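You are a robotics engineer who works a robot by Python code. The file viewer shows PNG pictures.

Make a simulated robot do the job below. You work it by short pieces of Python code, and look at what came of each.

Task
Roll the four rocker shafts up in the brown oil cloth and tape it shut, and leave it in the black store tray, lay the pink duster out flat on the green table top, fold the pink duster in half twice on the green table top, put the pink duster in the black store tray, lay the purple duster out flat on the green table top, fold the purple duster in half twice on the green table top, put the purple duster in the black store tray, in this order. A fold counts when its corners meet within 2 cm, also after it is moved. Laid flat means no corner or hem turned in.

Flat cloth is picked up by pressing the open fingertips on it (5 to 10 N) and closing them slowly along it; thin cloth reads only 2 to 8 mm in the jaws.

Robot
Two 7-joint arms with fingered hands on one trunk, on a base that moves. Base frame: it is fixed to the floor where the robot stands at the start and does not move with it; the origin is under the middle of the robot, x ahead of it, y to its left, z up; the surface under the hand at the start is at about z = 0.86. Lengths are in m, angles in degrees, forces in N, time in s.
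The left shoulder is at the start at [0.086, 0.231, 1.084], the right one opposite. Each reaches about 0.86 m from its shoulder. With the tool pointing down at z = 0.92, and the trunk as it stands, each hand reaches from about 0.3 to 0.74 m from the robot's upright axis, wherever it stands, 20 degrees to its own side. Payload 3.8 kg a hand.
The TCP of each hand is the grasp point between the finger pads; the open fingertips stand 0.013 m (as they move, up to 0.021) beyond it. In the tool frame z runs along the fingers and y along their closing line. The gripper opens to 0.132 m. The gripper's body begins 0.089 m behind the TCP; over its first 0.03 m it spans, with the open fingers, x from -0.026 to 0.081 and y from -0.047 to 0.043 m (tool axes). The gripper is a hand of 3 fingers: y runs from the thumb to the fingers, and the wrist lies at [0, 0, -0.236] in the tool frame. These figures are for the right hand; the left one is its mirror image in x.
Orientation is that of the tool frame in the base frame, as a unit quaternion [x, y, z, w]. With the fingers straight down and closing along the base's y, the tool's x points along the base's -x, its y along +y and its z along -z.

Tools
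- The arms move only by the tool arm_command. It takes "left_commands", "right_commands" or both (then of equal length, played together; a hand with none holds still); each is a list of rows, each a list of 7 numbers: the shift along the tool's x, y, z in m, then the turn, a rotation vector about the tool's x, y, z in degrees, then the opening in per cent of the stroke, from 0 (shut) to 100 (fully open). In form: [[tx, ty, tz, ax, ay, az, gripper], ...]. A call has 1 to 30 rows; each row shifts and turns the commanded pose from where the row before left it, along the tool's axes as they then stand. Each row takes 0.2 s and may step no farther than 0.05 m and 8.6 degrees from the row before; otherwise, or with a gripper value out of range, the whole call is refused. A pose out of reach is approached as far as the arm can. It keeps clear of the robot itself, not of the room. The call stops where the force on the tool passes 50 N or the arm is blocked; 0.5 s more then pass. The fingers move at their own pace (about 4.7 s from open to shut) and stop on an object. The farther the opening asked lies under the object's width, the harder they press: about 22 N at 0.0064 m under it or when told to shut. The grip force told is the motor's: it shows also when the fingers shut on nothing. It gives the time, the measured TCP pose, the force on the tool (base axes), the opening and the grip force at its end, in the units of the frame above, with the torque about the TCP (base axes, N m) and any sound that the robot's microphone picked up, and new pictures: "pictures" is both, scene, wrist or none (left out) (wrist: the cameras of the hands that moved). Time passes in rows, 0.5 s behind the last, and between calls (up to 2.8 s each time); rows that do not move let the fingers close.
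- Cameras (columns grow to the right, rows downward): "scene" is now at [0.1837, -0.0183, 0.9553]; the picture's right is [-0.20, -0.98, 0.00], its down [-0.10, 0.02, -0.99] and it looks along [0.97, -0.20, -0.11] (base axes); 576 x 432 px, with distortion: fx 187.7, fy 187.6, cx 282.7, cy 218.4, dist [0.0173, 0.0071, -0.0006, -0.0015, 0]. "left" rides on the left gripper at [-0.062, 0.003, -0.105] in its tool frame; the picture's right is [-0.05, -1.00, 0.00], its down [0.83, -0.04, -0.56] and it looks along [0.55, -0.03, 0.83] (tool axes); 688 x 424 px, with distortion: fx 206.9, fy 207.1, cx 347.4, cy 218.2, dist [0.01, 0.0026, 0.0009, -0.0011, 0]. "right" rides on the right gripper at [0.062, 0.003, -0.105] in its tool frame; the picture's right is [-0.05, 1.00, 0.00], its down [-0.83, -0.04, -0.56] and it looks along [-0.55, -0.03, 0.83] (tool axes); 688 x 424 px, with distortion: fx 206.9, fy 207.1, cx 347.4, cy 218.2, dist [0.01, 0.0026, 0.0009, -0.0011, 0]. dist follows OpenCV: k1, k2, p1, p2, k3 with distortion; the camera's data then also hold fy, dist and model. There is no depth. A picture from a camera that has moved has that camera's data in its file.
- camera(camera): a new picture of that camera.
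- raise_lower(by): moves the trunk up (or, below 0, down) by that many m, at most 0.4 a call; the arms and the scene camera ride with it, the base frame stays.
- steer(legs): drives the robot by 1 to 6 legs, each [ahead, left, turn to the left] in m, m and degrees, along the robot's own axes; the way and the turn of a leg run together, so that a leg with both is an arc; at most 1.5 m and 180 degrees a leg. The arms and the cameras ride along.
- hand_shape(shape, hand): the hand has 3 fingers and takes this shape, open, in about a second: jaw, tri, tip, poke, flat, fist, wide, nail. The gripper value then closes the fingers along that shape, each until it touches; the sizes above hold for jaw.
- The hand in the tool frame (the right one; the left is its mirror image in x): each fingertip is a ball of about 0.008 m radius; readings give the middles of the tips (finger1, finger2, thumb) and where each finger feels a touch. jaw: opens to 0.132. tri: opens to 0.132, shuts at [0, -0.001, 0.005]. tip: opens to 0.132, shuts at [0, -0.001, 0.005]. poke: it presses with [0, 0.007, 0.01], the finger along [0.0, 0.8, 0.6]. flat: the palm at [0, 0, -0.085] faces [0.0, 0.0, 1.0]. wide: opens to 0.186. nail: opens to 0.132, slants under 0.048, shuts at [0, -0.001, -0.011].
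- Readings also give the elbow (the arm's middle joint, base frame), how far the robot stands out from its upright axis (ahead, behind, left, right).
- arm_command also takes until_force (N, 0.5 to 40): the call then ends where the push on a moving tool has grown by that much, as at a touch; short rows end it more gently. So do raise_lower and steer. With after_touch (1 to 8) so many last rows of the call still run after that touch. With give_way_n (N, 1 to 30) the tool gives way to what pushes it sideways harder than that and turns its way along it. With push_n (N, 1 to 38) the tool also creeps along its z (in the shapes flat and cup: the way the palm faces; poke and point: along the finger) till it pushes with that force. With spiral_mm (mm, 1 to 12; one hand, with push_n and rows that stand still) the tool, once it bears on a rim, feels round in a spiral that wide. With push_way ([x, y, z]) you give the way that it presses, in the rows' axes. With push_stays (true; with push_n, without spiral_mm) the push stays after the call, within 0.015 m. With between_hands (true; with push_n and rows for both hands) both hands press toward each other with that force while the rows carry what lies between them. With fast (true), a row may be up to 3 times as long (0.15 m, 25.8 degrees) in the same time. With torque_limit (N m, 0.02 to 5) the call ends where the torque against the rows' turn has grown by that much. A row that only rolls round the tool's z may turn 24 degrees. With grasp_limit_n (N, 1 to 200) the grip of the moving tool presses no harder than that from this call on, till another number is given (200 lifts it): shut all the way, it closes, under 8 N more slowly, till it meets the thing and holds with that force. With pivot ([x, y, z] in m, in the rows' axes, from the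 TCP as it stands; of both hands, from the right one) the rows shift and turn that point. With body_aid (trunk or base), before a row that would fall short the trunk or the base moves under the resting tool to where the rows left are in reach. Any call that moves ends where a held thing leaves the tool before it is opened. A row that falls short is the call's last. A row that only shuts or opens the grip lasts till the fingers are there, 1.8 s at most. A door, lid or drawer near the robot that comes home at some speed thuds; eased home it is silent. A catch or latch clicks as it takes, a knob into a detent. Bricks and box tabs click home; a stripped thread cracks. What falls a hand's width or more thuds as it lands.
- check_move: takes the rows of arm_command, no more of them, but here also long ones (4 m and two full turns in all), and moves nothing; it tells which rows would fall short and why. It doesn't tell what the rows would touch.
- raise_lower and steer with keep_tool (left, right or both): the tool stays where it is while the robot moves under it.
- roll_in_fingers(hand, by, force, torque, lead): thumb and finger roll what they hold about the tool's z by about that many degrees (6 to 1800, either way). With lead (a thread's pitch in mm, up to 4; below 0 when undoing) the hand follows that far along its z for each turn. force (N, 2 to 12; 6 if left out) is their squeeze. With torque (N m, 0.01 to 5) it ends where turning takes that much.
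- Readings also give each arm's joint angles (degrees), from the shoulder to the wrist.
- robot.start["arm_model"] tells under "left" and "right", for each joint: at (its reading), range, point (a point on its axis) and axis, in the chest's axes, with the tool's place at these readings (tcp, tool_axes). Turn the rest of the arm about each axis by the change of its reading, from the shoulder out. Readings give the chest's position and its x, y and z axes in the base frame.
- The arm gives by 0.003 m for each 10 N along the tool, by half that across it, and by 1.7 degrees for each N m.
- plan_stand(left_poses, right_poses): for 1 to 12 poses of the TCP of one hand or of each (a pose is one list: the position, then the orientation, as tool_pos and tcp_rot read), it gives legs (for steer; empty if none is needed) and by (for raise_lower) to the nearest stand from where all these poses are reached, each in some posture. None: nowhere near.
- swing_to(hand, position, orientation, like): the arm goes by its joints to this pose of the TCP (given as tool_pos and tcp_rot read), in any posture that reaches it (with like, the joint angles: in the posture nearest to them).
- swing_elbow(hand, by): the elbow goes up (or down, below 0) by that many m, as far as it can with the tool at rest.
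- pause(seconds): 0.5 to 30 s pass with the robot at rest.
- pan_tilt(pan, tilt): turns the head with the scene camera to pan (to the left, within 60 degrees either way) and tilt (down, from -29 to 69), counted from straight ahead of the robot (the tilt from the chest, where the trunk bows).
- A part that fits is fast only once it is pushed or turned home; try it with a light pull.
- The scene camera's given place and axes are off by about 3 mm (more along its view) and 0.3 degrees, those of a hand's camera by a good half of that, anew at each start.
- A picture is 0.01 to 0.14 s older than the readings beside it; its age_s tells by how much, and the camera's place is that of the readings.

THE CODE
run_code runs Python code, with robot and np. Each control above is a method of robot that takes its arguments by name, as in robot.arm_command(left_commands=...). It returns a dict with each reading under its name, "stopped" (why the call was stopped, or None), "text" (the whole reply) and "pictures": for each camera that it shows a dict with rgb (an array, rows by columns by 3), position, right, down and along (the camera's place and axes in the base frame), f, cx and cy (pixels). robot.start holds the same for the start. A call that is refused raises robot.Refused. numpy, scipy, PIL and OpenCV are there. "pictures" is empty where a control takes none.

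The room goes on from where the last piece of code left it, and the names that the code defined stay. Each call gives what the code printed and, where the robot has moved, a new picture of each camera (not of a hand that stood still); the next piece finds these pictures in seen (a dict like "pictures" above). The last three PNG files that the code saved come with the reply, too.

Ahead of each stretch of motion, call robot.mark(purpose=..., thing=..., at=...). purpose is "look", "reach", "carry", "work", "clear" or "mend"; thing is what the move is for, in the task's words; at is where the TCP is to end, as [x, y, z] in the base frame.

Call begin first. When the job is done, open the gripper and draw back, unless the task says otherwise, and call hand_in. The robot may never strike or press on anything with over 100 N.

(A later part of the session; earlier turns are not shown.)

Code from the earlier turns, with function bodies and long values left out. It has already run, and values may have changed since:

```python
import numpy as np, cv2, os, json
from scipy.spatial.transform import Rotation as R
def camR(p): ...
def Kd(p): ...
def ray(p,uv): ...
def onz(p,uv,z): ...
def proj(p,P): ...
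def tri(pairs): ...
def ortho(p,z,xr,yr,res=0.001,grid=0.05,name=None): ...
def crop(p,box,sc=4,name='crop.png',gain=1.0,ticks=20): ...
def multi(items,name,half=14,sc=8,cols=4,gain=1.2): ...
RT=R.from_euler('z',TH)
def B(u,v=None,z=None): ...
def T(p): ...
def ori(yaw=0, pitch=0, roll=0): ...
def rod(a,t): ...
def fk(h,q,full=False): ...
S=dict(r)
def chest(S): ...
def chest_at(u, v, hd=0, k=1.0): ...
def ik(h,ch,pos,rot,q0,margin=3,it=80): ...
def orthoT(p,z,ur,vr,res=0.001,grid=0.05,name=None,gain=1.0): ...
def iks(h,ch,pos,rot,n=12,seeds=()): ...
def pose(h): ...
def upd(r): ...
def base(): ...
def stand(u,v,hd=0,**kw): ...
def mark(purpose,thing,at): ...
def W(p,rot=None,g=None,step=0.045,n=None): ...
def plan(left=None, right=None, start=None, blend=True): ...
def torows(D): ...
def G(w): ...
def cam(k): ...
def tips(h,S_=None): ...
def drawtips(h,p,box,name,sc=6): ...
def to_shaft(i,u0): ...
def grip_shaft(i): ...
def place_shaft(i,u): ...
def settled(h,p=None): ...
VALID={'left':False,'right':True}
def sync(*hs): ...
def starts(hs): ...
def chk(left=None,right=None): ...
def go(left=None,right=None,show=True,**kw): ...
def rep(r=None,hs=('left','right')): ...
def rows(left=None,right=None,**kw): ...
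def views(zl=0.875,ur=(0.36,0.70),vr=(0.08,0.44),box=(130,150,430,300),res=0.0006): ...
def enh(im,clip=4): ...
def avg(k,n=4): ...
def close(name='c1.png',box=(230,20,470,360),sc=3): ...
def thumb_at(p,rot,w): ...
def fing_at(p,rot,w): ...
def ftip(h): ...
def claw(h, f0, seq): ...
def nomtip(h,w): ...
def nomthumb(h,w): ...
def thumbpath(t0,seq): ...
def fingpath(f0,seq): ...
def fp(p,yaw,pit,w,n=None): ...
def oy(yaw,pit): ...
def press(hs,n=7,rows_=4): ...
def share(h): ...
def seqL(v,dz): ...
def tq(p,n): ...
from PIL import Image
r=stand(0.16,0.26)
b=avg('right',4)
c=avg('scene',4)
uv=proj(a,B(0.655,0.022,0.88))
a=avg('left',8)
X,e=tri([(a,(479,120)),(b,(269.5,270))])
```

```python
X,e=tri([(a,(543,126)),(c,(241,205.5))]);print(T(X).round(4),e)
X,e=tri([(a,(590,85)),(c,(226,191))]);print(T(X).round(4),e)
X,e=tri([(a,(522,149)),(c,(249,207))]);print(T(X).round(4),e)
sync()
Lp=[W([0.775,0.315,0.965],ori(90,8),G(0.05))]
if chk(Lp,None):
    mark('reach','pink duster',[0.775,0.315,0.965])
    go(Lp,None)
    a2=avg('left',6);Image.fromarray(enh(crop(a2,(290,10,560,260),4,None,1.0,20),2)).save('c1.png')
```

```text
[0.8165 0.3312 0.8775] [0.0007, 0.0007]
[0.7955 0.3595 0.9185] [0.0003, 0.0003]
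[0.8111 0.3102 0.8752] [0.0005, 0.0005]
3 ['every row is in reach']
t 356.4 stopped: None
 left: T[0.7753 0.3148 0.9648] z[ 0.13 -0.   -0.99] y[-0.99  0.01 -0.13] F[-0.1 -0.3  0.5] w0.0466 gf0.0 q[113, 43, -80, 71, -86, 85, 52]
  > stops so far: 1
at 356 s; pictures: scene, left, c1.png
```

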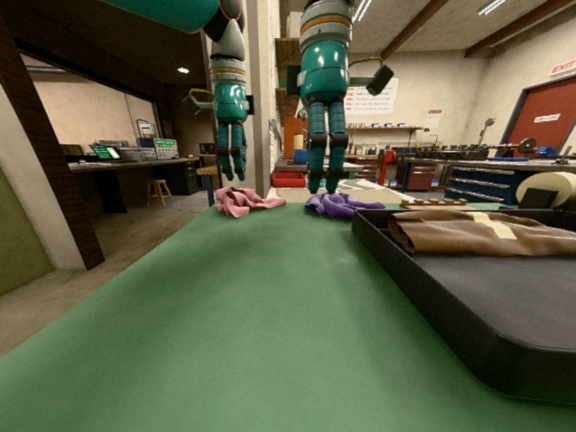

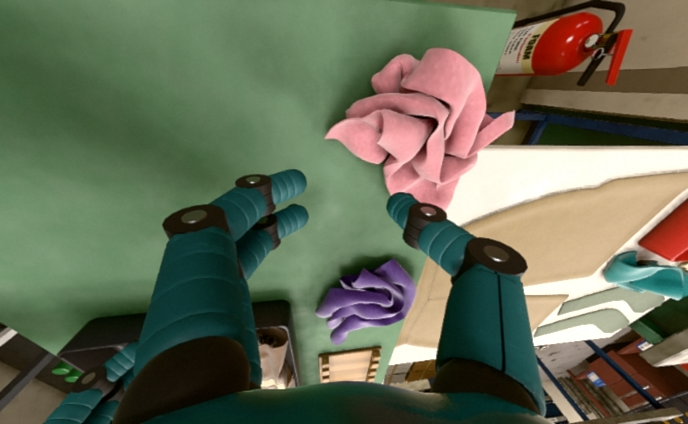

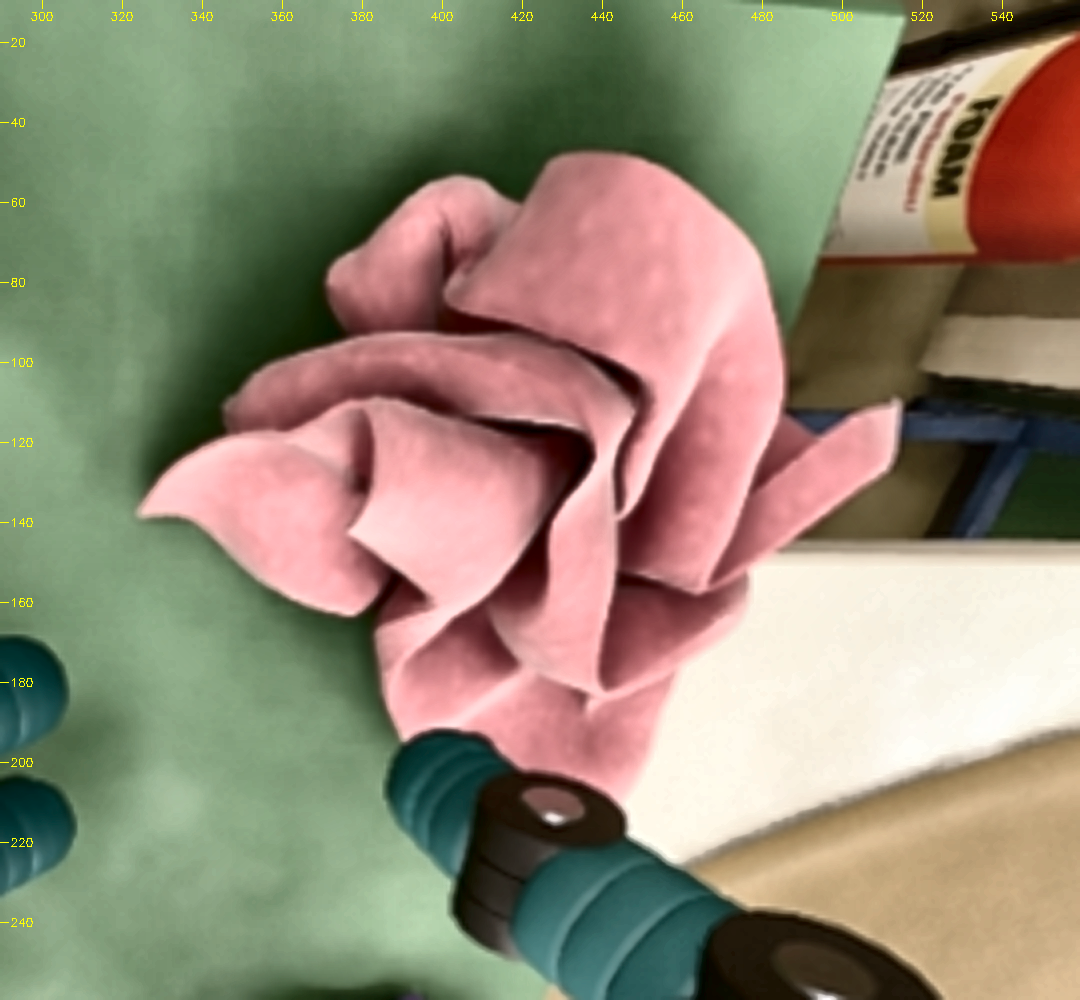

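```python
for z in (0.86,0.88,0.90): print(z,[T(onz(a2,uv,z)).round(3)[:2] for uv in[(513,109),(513,125),(468,152),(483,132),(401,84)]])
for pit in (15,25,35):
    chk([W([0.86,0.335,0.985],ori(90,pit)),W([0.93,0.345,0.90],ori(90,pit))],None)
    chk([W([0.86,0.335,0.985],ori(45,pit)),W([0.93,0.345,0.90],ori(45,pit))],None)
```

```text
0.86 [array([0.954, 0.359]), array([0.963, 0.345]), array([0.923, 0.317]), array([0.932, 0.338]), array([0.835, 0.375])]
0.88 [array([0.936, 0.361]), array([0.943, 0.348]), array([0.907, 0.323]), array([0.915, 0.341]), array([0.827, 0.375])]
0.9 [array([0.917, 0.363]), array([0.923, 0.351]), array([0.892, 0.328]), array([0.898, 0.345]), array([0.82 , 0.376])]
5 ['left hand would fall short: row 4, 5 (row 4: the arm is stretched; short by 0.011 m and 0.0 degrees; no clear posture reaches the last pose from here; it does with the base 0.1 m ahead and 0.0 to the left; it does with the tool turned by [-5.0, -30.0, 0.0] degrees about the base axes; with body_aid the robot looks for a place from which the rows are in reach)']
9 ['left hand would fall short: row 8, 9 (row 8: the arm is stretched; short by 0.011 m and 0.0 degrees; no clear posture reaches the last pose from here; it does with the base 0.1 m ahead and 0.0 to the left; it does with the tool turned by [-24.0, -17.0, -5.0] degrees about the base axes; with body_aid the robot looks for a place from which the rows are in reach)']
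6 ['every row is in reach']
9 ['every row is in reach']
7 ['every row is in reach']
10 ['every row is in reach']
at 356 s; pictures: scene
```

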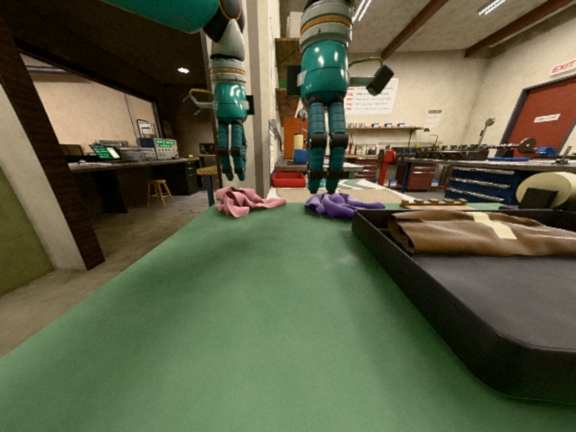

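```python
mark('reach','pink duster',[0.895,0.335,0.96])
go([W([0.895,0.335,0.965],ori(50,25),G(0.04))],None)
a3=avg('left',6);Image.fromarray(enh(crop(a3,(220,40,480,300),4,None,1.0,20),2)).save('c1.png')
for z in (0.86,0.88,0.90): print(z,proj(a3,onz(a2,(513,109),z)).round(1),proj(a3,onz(a2,(513,125),z)).round(1))
```

```text
t 358.6 stopped: None
 left: T[0.8948 0.3349 0.9645] z[ 0.43  0.   -0.9 ] y[-0.69  0.65 -0.33] F[ 0.3 -0.5  0.2] w0.0407 gf0.1 q[112, 37, -82, 53, -97, 70, 2]
  > stops so far: 1
0.86 [339.5 124.4] [353.9 131.3]
0.88 [330.2 134.1] [344.9 140.6]
0.9 [318.7 146.1] [333.7 152.2]
at 359 s; pictures: scene, left, c1.png
```

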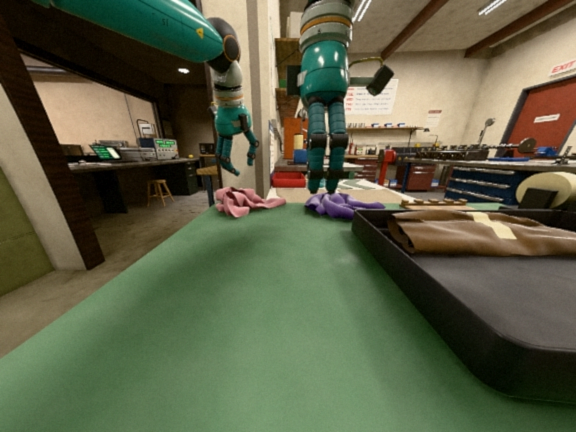

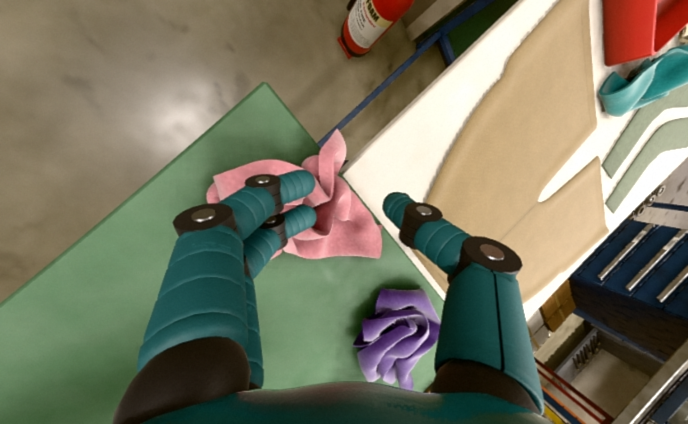

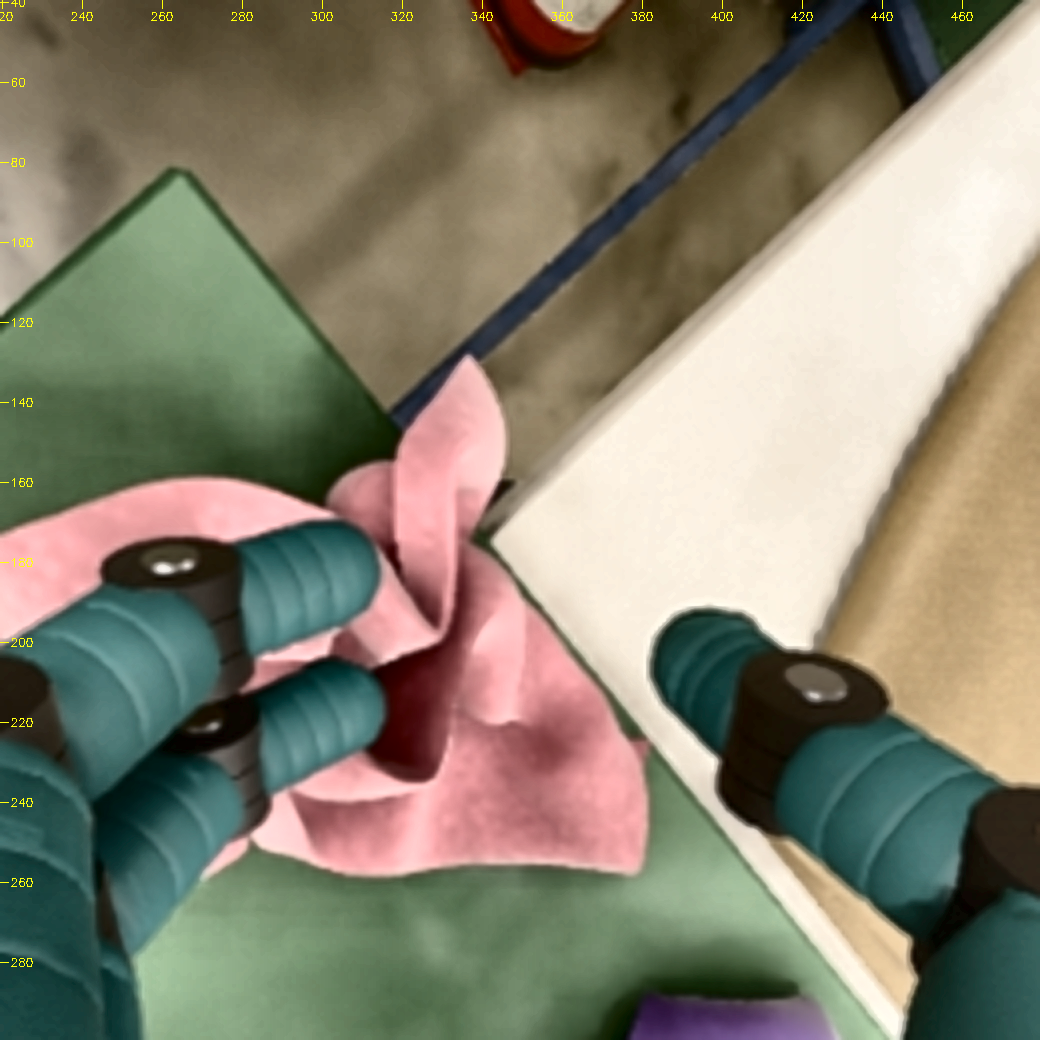

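```python
def curve3(pa,pts,pb,poly,zr=(0.85,0.94)):
    poly=np.array(poly,float);dense=np.vstack([np.linspace(p,q,30) for p,q in zip(poly[:-1],poly[1:])]);out=[]
    for uv in pts:
        zs=np.arange(*zr,0.0005);X=np.array([onz(pa,uv,z) for z in zs]);q=proj(pb,X)
        d=np.linalg.norm(q[:,None]-dense[None],axis=2).min(1);i=d.argmin();out.append(T(X[i]));print(uv,T(X[i]).round(4),round(d[i],1),q[i].round(0))
    return out
Image.fromarray(np.hstack([enh(crop(a2,(455,95,525,175),10,None,1.0,10),3),enh(crop(a3,(295,120,365,200),10,None,1.0,10),3)])).save('c1.png')
_=curve3(a2,[(513,109),(503,112),(493,118),(480,130)],a3,[(337,128),(328,138),(320,148),(318,158),(319,178),(325,192)])
_=curve3(a2,[(514,116),(513,125),(500,134),(485,146)],a3,[(337,128),(343,137),(346,148),(345,160),(337,172)])
```

```text
(513, 109) [0.9478 0.3599 0.867 ] 0.7 [336. 128.]
(503, 112) [0.9185 0.3593 0.8895] 0.2 [320. 148.]
(493, 118) [0.9119 0.3544 0.889 ] 0.2 [318. 158.]
(480, 130) [0.9039 0.3446 0.889 ] 0.3 [319. 173.]
(514, 116) [0.9455 0.3547 0.874 ] 0.2 [340. 133.]
(513, 125) [0.9415 0.3481 0.8815] 0.2 [344. 141.]
(500, 134) [0.9392 0.3387 0.874 ] 0.1 [346. 151.]
(485, 146) [0.9174 0.3302 0.8865] 3.0 [339. 174.]
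at 359 s; pictures: c1.png
```

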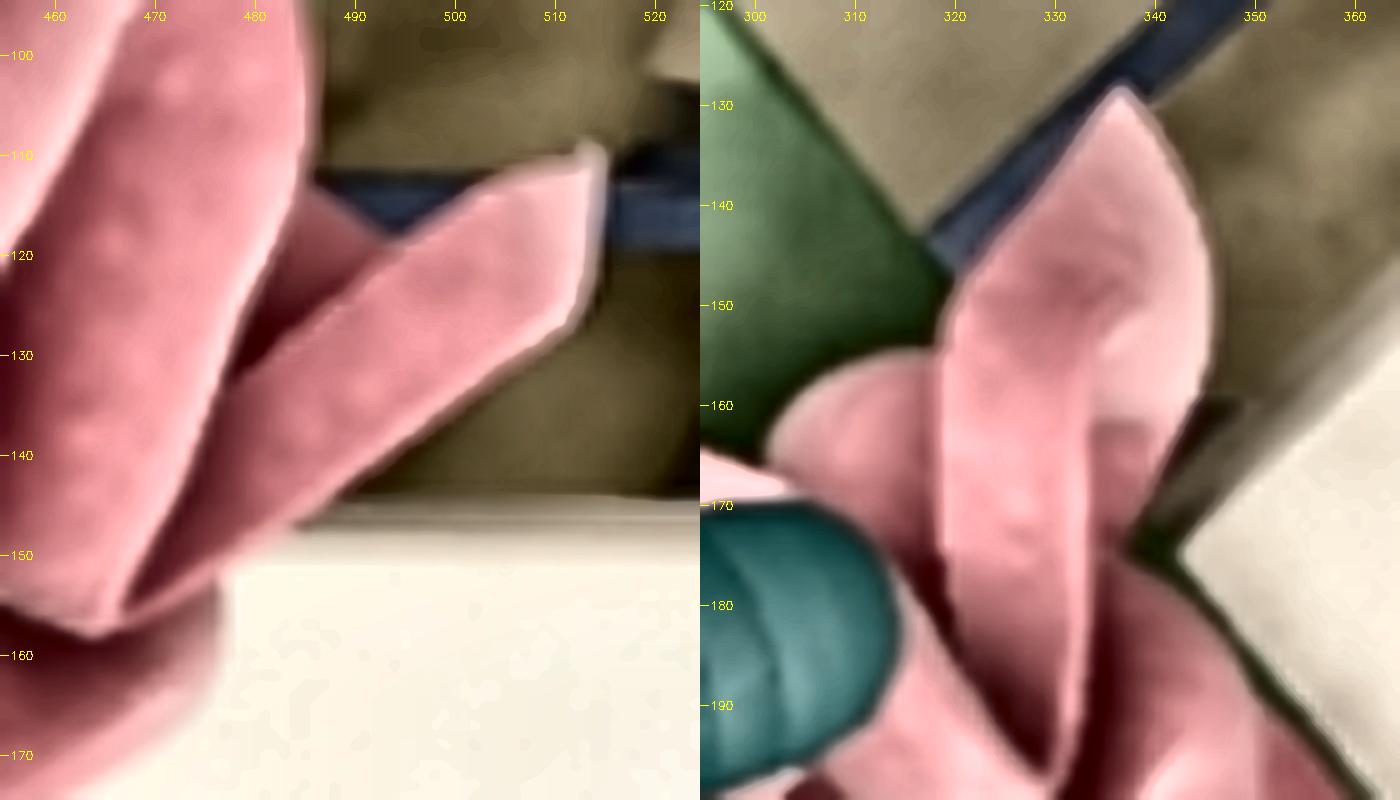

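```python
o=ori(50,25);zt=(RT.inv()*o).apply([0,0,1]);bc=np.array([0.933,0.351,0.879]);g0=bc-0.0045*zt
Lp=[W(g0-0.03*zt,o,G(0.038),n=3),W(g0,o,G(0.038),n=4)]
if chk(Lp,None):
    mark('reach','pink duster',g0)
    go(Lp,None)
    a4=cam('left')
    if abs(S['left_contact_force'][2])<4:
        go([W(None,o,0,n=1),W(None,o,0,n=1)],None)
    a5=cam('left')
    Image.fromarray(np.hstack([enh(crop(p,(270,120,430,280),5,None,1.0,10),2) for p in(a4,a5)])).save('c1.png')
```

```text
7 ['every row is in reach']
t 360.4 stopped: None
 left: T[0.932  0.3509 0.8819] z[ 0.42 -0.   -0.91] y[-0.69  0.64 -0.33] F[-0.2 -0.4  0.3] w0.0377 gf0.0 q[106, 25, -81, 28, -96, 62, -13]
  > stops so far: 1
t 363.2 stopped: None
 left: T[0.932  0.3509 0.8822] z[ 0.43 -0.   -0.9 ] y[-0.69  0.65 -0.33] F[-0.1 -0.4  0.3] w0.0 gf22.0 q[106, 25, -81, 28, -96, 62, -13]
  > stops so far: 1
at 363 s; pictures: scene, left, c1.png
```

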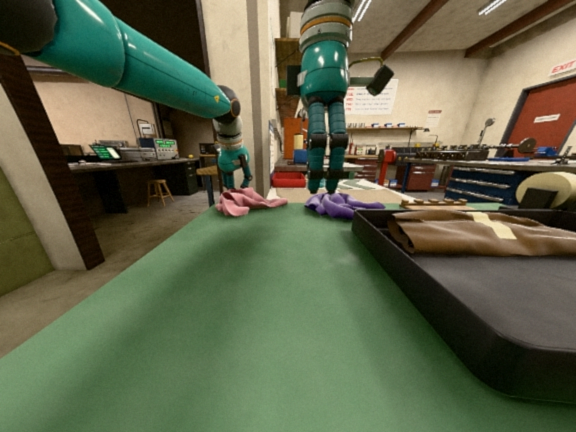

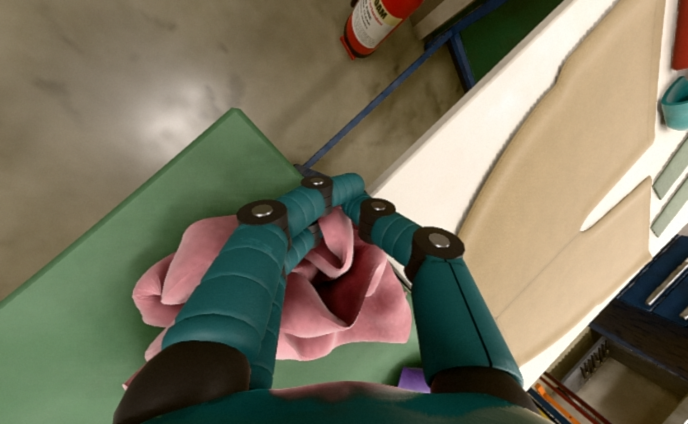

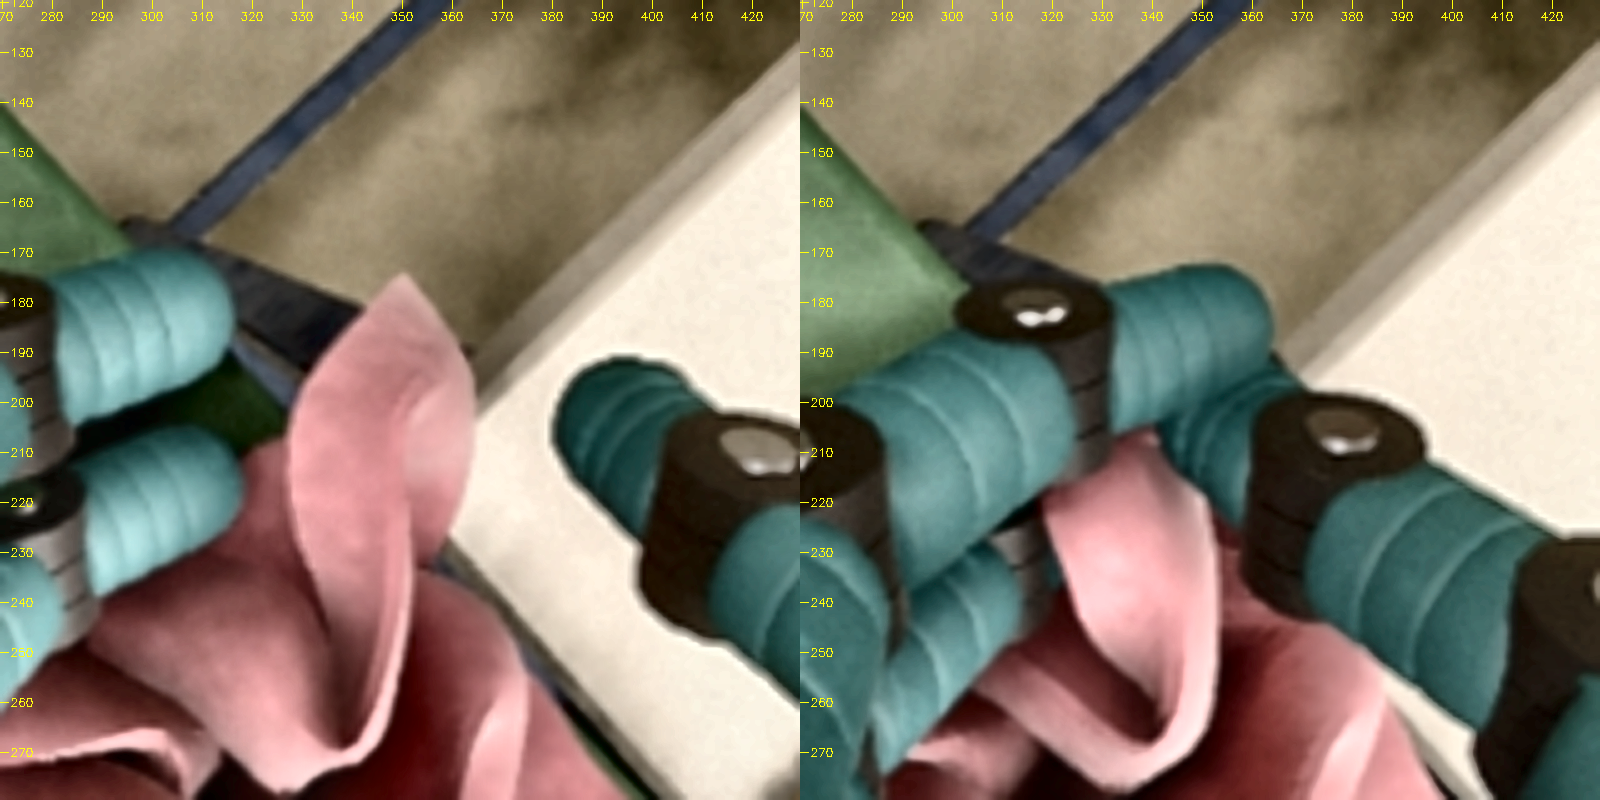

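```python
mark('carry','pink duster',[0.68,0.34,1.27])
for pit in (25,45):
    chk([W([0.905,0.352,0.95],o),W([0.80,0.35,1.10],ori(70,pit)),W([0.68,0.34,1.28],ori(90,pit))],None)
go([W([0.905,0.352,0.95],o,0,n=3),W([0.87,0.352,1.0],ori(58,28),0,n=2)],None)
c=cam('scene');crop(c,(170,110,330,240),7,'c2.png',1.2,10)
```

```text
12 ['every row is in reach']
12 ['every row is in reach']
t 364.7 stopped: None
 left: T[0.8697 0.3519 0.9996] z[ 0.47  0.   -0.88] y[-0.75  0.53 -0.4 ] F[ 0.1 -0.1  0.1] w0.0 gf22.3 q[114, 46, -81, 68, -100, 71, 17]
  > stops so far: 1
at 365 s; pictures: scene, left, c2.png
```

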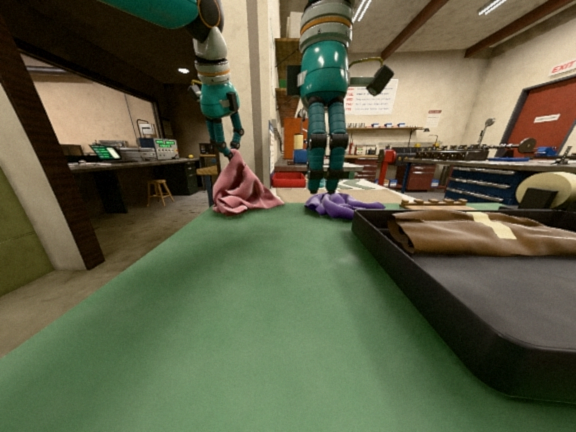

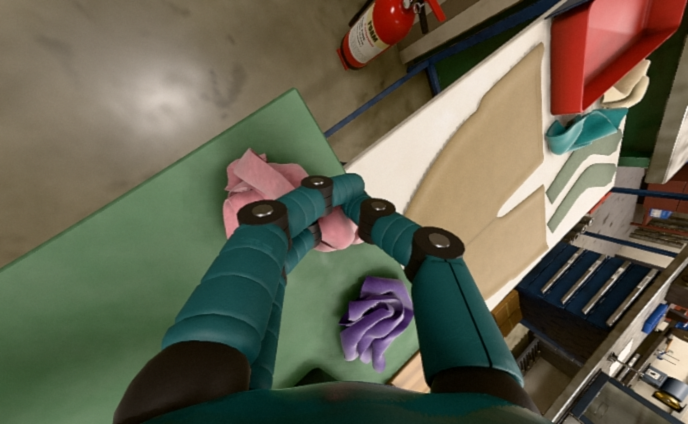

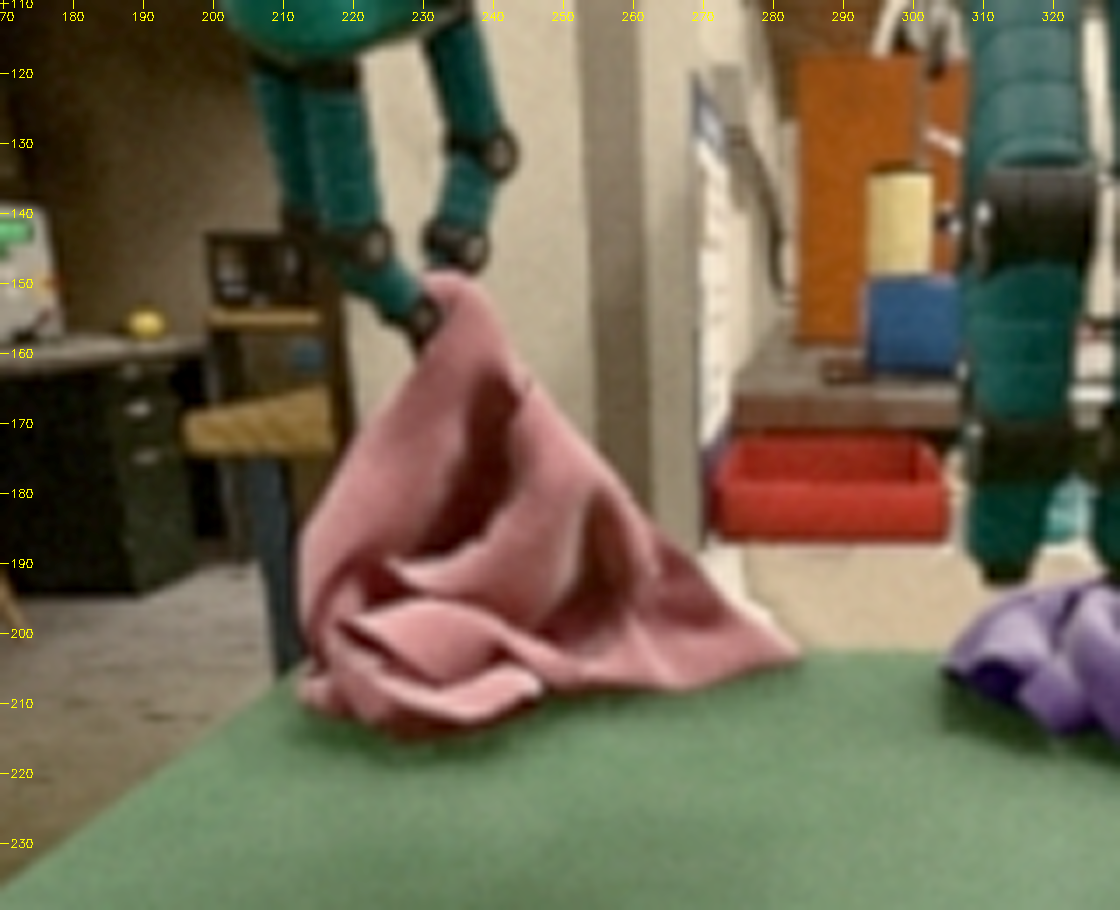

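```python
Lp=[W([0.82,0.345,1.12],ori(72,32),0,step=0.035),W([0.76,0.335,1.24],ori(85,35),0,step=0.035),W([0.70,0.33,1.31],ori(90,35),0,step=0.025)]
if chk(Lp,None):
    go(Lp,None)
    upd(robot.pan_tilt(pan=8,tilt=-8))
    c=avg('scene');crop(c,(190,40,370,340),4,'c2.png',1.2,20)
    b=cam('right');crop(b,(100,150,400,424),4,'c1.png',1.2,20)
```

```text
12 ['every row is in reach']
t 367.9 stopped: None
 left: T[0.7001 0.3304 1.3097] z[ 0.57  0.   -0.82] y[-0.82  0.   -0.57] F[ 0.2  0.  -0.3] w0.0 gf22.6 q[144, 57, -70, 83, -86, 101, 58]
  > stops so far: 1
at 374 s; pictures: scene, left, c2.png, c1.png
```

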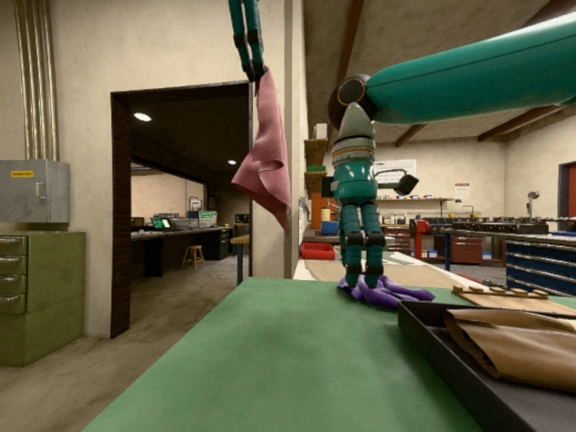

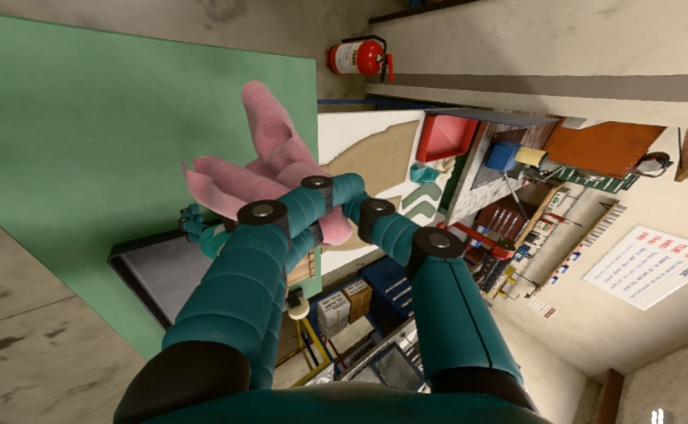

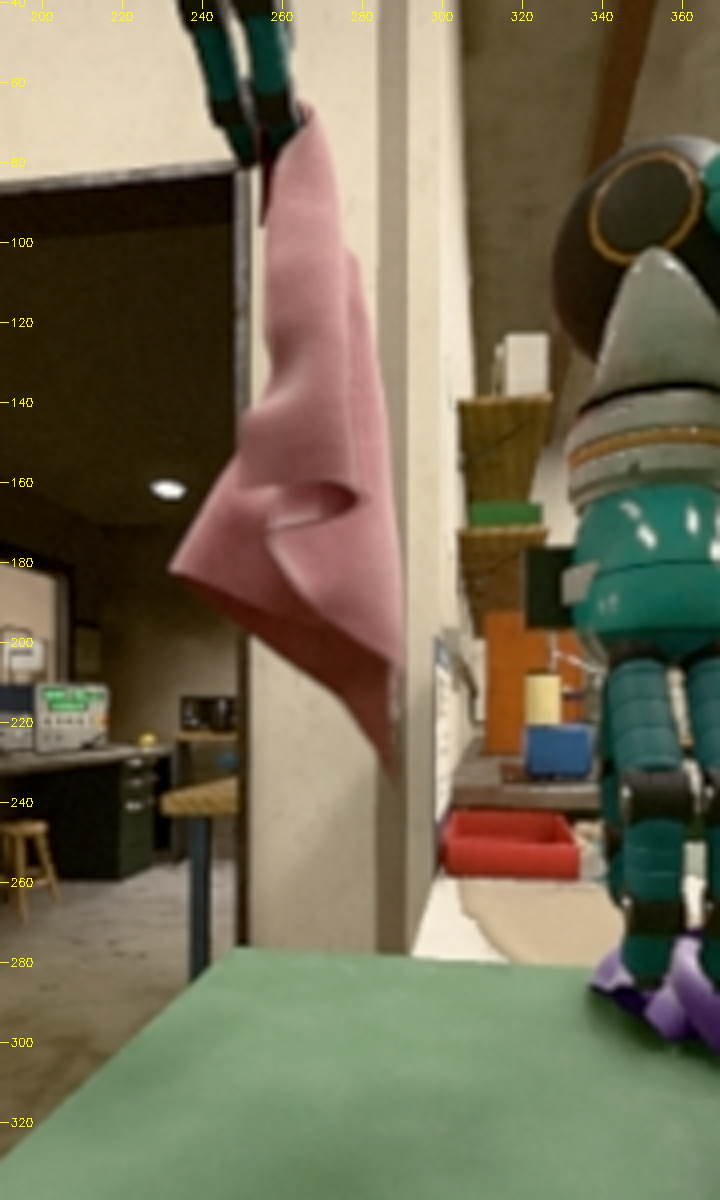

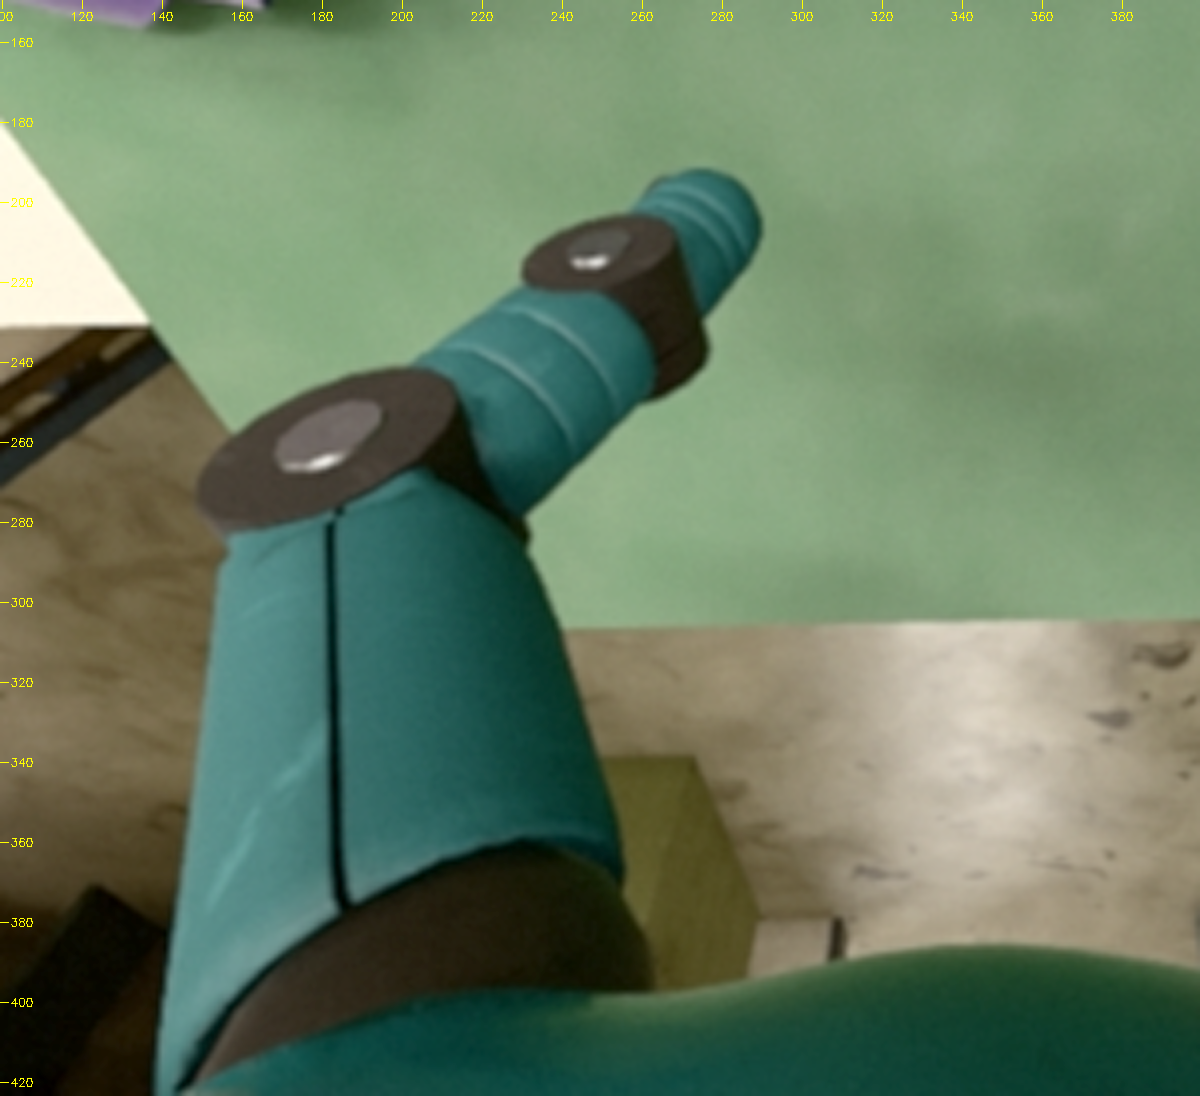

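```python
a=avg('left',6);c=avg('scene',8)
Image.fromarray(enh(crop(a,(165,70,365,260),6,None,1.0,10),2)).save('c1.png')
Image.fromarray(enh(crop(c,(222,110,302,245),9,None,1.1,10),3)).save('c2.png')
for l,s_ in [((182,162),(249,157)),((182,162),(250,150)),((250,82),(232,182)),((205,157),(257,171)),((215,210),(279,164))]:
    X,e=tri([(a,l),(c,s_)]);print(l,s_,T(X).round(4),e)
print(T(c['position']))
```

```text
(182, 162) (249, 157) [0.6225 0.3198 1.1329] [0.0045, 0.0045]
(182, 162) (250, 150) [0.6236 0.3207 1.1432] [0.0024, 0.0024]
(250, 82) (232, 182) [0.7061 0.3863 1.1128] [0.0018, 0.0018]
(205, 157) (257, 171) [0.6435 0.3157 1.117 ] [0.0027, 0.0027]
(215, 210) (279, 164) [0.6358 0.2692 1.13  ] [0.0138, 0.0138]
[0.35385272 0.23158605 1.0414    ]
at 374 s; pictures: c1.png, c2.png
```

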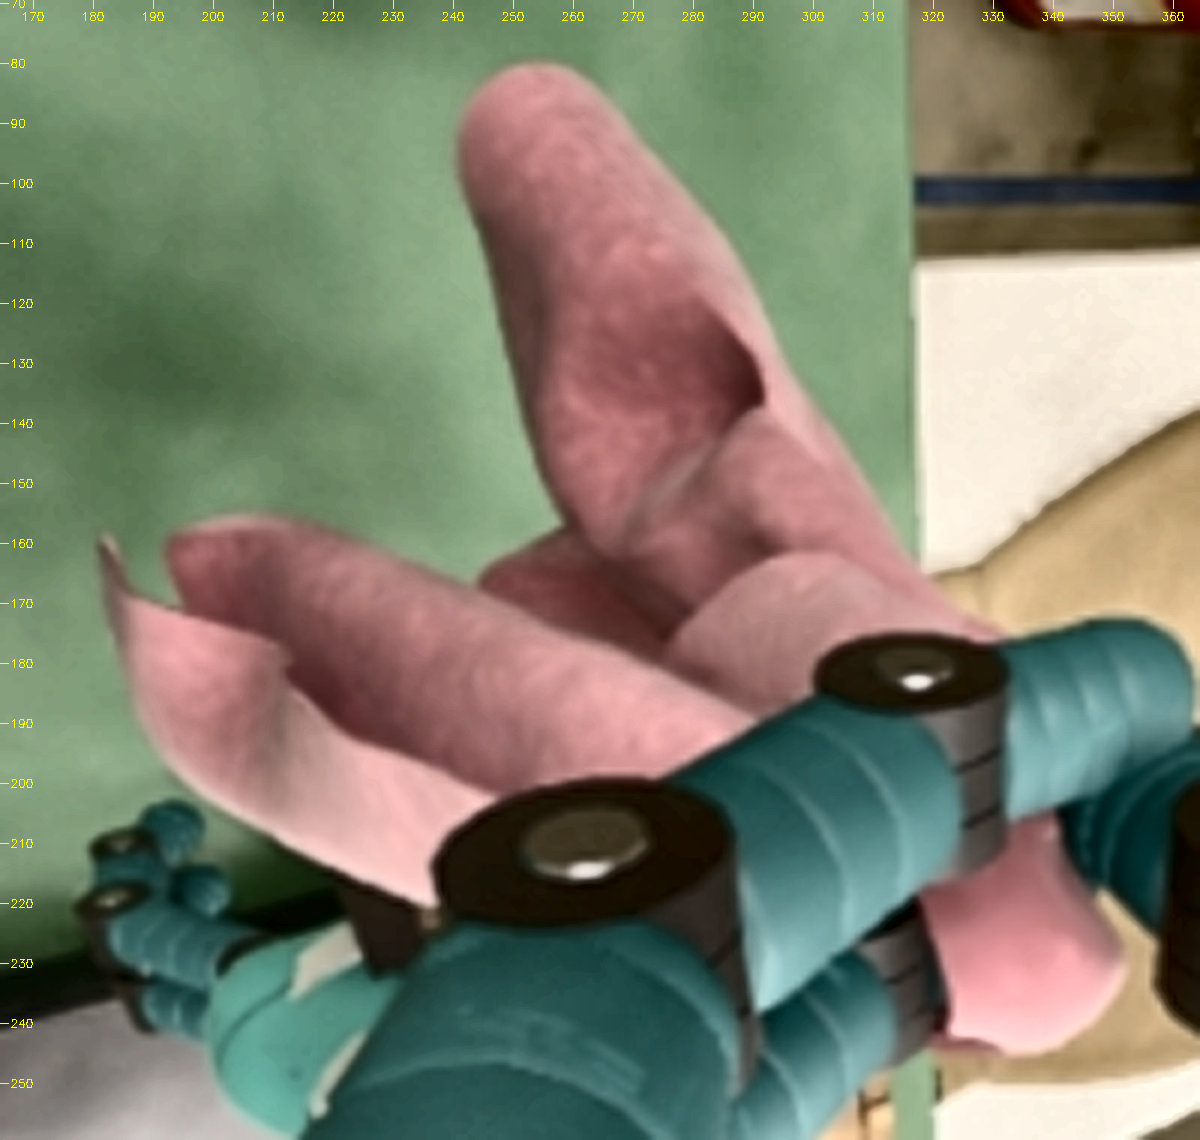

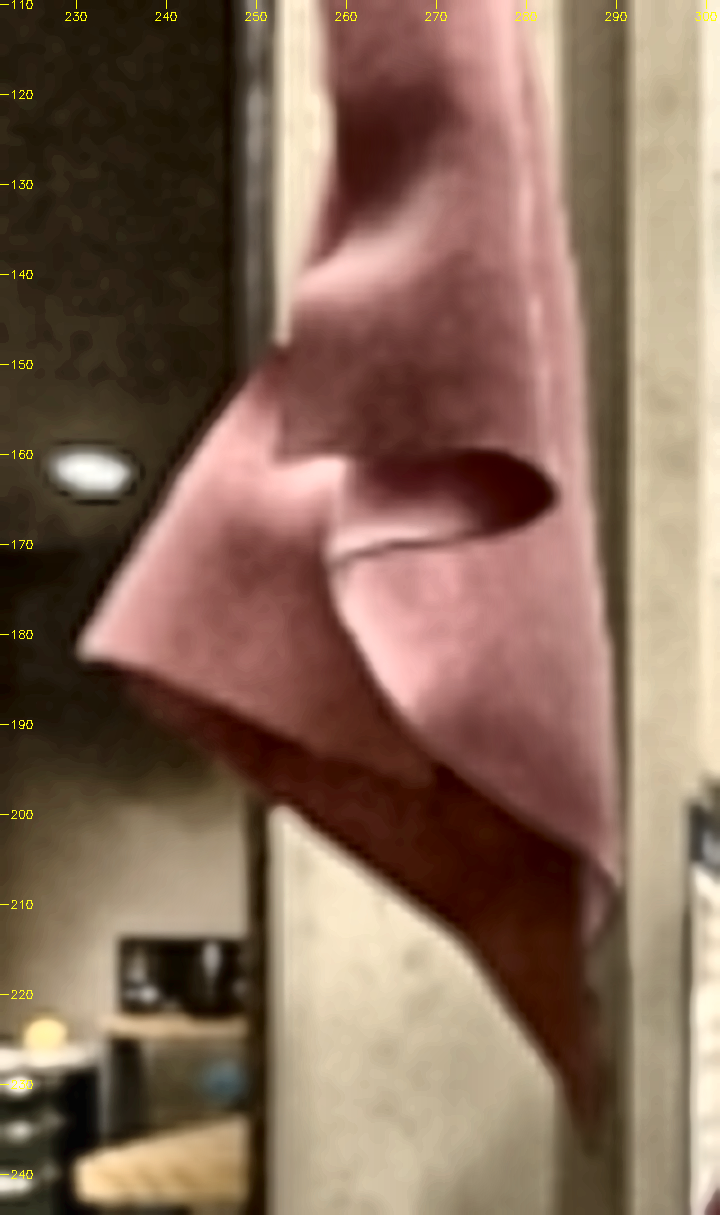

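```python
X,e=tri([(a,(181.5,158.5)),(c,(252,161))]);Bc=T(X);print(Bc.round(4),e,(Bc-pose('left')[0]).round(3))
X,e=tri([(a,(205,208)),(c,(283,164))]);print(T(X).round(4),e)
for pit in (15,25):
    chk([W([0.74,0.29,1.30],ori(178,pit))],None)
for pit in (70,85):
  for yw in (0,15):
    oo=RT*R.from_euler('z',yw,degrees=True)*RT.inv()*ori(0,pit);zt=(RT.inv()*oo).apply([0,0,1])
    print(pit,yw);chk(None,[W([0.62,0.12,1.05],ori(45,40)),W(np.array([0.73,0.21,1.12])-0.07*zt,oo),W([0.73,0.21,1.12],oo)])
print(S['trunk travel left (down, up)'],T(S['chest position']))
```

```text
[0.6236 0.3185 1.1266] [0.0016, 0.0016] [-0.077 -0.012 -0.182]
[0.6272 0.2662 1.1248] [0.0087, 0.0087]
12 ['every row is in reach']
12 ['every row is in reach']
70 0
17 ['every row is in reach']
70 15
17 ['every row is in reach']
85 0
18 ['every row is in reach']
85 15
18 ['every row is in reach']
[-0.427, 0.054] [0.18382704 0.21642798 1.1311    ]
at 374 s; pictures: scene
```

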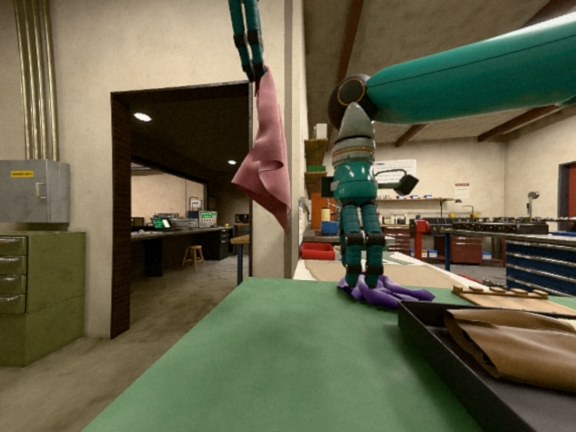

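```python
def oyp(yw,pit,yaw0=0): return RT*R.from_euler('z',yw,degrees=True)*RT.inv()*ori(yaw0,pit)
oo=oyp(15,80)
Lp=[W([0.72,0.315,1.305],ori(134,27),0,n=8),W([0.74,0.30,1.30],ori(178,20),0,n=9),W(None,None,0,n=3)]
Rp=[W([0.61,0.13,1.04],ori(45,40),G(0.036),n=8),W([0.62,0.15,1.10],oo,G(0.036),n=9),W(None,None,G(0.036),n=3)]
if chk(Lp,Rp):
    mark('reach','pink duster',[0.62,0.15,1.10])
    go(Lp,Rp)
    a=avg('left',3);b=avg('right',3);c=avg('scene',3)
    Image.fromarray(enh(crop(c,(240,60,380,260),5,None,1.1,10),2)).save('c2.png')
    Image.fromarray(np.hstack([enh(crop(a,(200,40,500,340),3,None,1.0,20),2),enh(crop(b,(170,40,470,340),3,None,1.0,20),2)])).save('c1.png')
```

```text
20 ['right hand would fall short: row 12, 13, 14, 15, 16, 17 (row 12: joint 4, 6 at its end (1 is at the shoulder); short by 0.006 m and 6.0 degrees; the last pose is in reach with the trunk moved by -0.15 m; with body_aid the robot looks for a place from which the rows are in reach)']
at 374 s; pictures: scene
```

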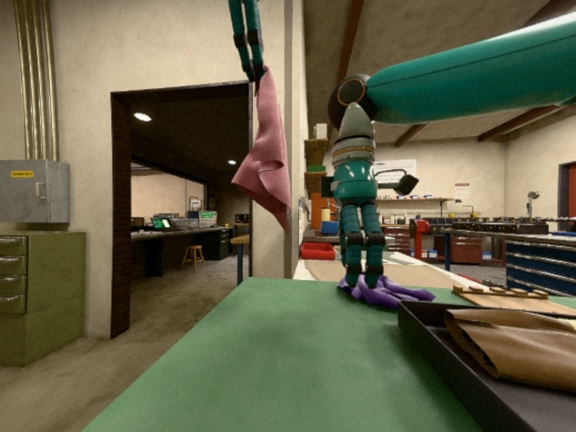

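```python
mark('carry','pink duster',[0.70,0.32,1.30])
r=stand(0.05,0.25);VALID['left']=VALID['right']=False;rep(r)
Lp=[W([0.65,0.35,1.305],ori(134,27),0,n=8),W([0.70,0.33,1.30],ori(178,20),0,n=9),W(None,None,0,n=3)]
Rp=[W([0.56,0.17,1.04],ori(45,40),G(0.036),n=8),W([0.595,0.185,1.10],oo,G(0.036),n=9),W(None,None,G(0.036),n=3)]
if chk(Lp,Rp):
    mark('reach','pink duster',[0.595,0.185,1.10])
    go(Lp,Rp)
    a=avg('left',3);b=avg('right',3);c=avg('scene',3)
    Image.fromarray(enh(crop(c,(240,60,380,260),5,None,1.1,10),2)).save('c2.png')
    Image.fromarray(np.hstack([enh(crop(a,(200,40,500,340),3,None,1.0,20),2),enh(crop(b,(170,40,470,340),3,None,1.0,20),2)])).save('c1.png')
```

```text
base (array([0.0483, 0.2518]), np.float64(-0.1))
t 375.4 stopped: None
 left: T[0.5893 0.3564 1.3086] z[ 0.57 -0.01 -0.82] y[-0.82  0.02 -0.57] F[-0.5 -0.3 -0.3] w0.0 gf21.9 q[144, 57, -70, 83, -86, 101, 58]
 right: T[0.5327 0.2009 0.9728] z[-0. -0. -1.] y[-1.    0.01  0.  ] F[ 0.1 -0.4  0.1] w0.0692 gf0.0 q[110, 46, -72, 95, 98, -94, -106]
  > stops so far: 1
20 ['left hand would fall short: row 15, 16, 17 (row 15: the arm is stretched; short by 0.006 m and 4.0 degrees; no clear posture reaches the last pose from here; it does with the base 0.1 m ahead and 0.0 to the left; it does with the tool turned by [-6.0, -29.0, 0.0] degrees about the base axes; with body_aid the robot looks for a place from which the rows are in reach)']
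at 377 s; pictures: scene, right, left
```

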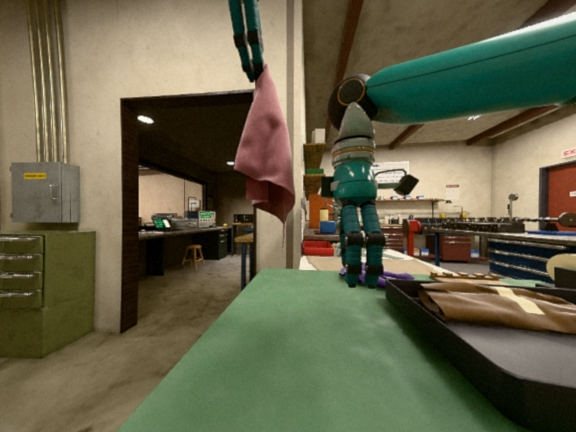

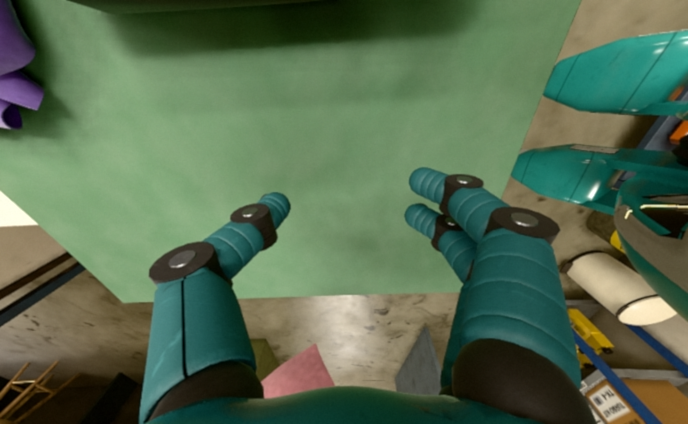

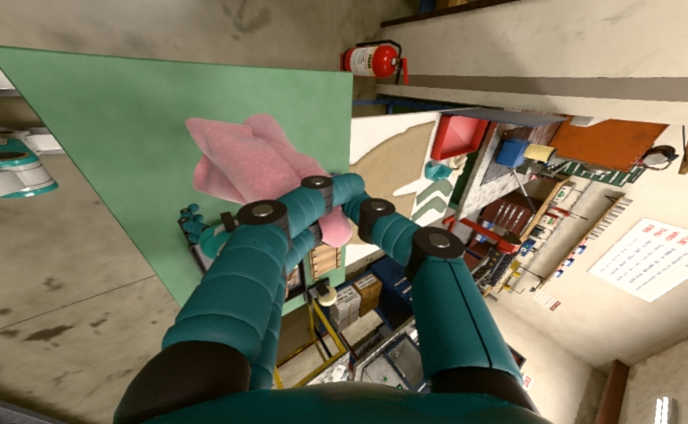

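```python
a=avg('left',6);c=avg('scene',8)
Image.fromarray(enh(crop(a,(170,90,365,260),6,None,1.0,10),2)).save('c1.png')
Image.fromarray(enh(crop(c,(225,110,305,260),8,None,1.1,10),3)).save('c2.png')
for l,s_ in [((186,120),(247,197)),((196,190),(280,185)),((262,114),(239,165))]:
    X,e=tri([(a,l),(c,s_)]);print(l,s_,T(X).round(4),e)
```

```text
(186, 120) (247, 197) [0.5288 0.3667 1.0744] [0.005, 0.005]
(196, 190) (280, 185) [0.5101 0.3005 1.0916] [0.0055, 0.0055]
(262, 114) (239, 165) [0.5911 0.3908 1.1454] [0.0071, 0.0071]
at 383 s; pictures: c1.png, c2.png
```

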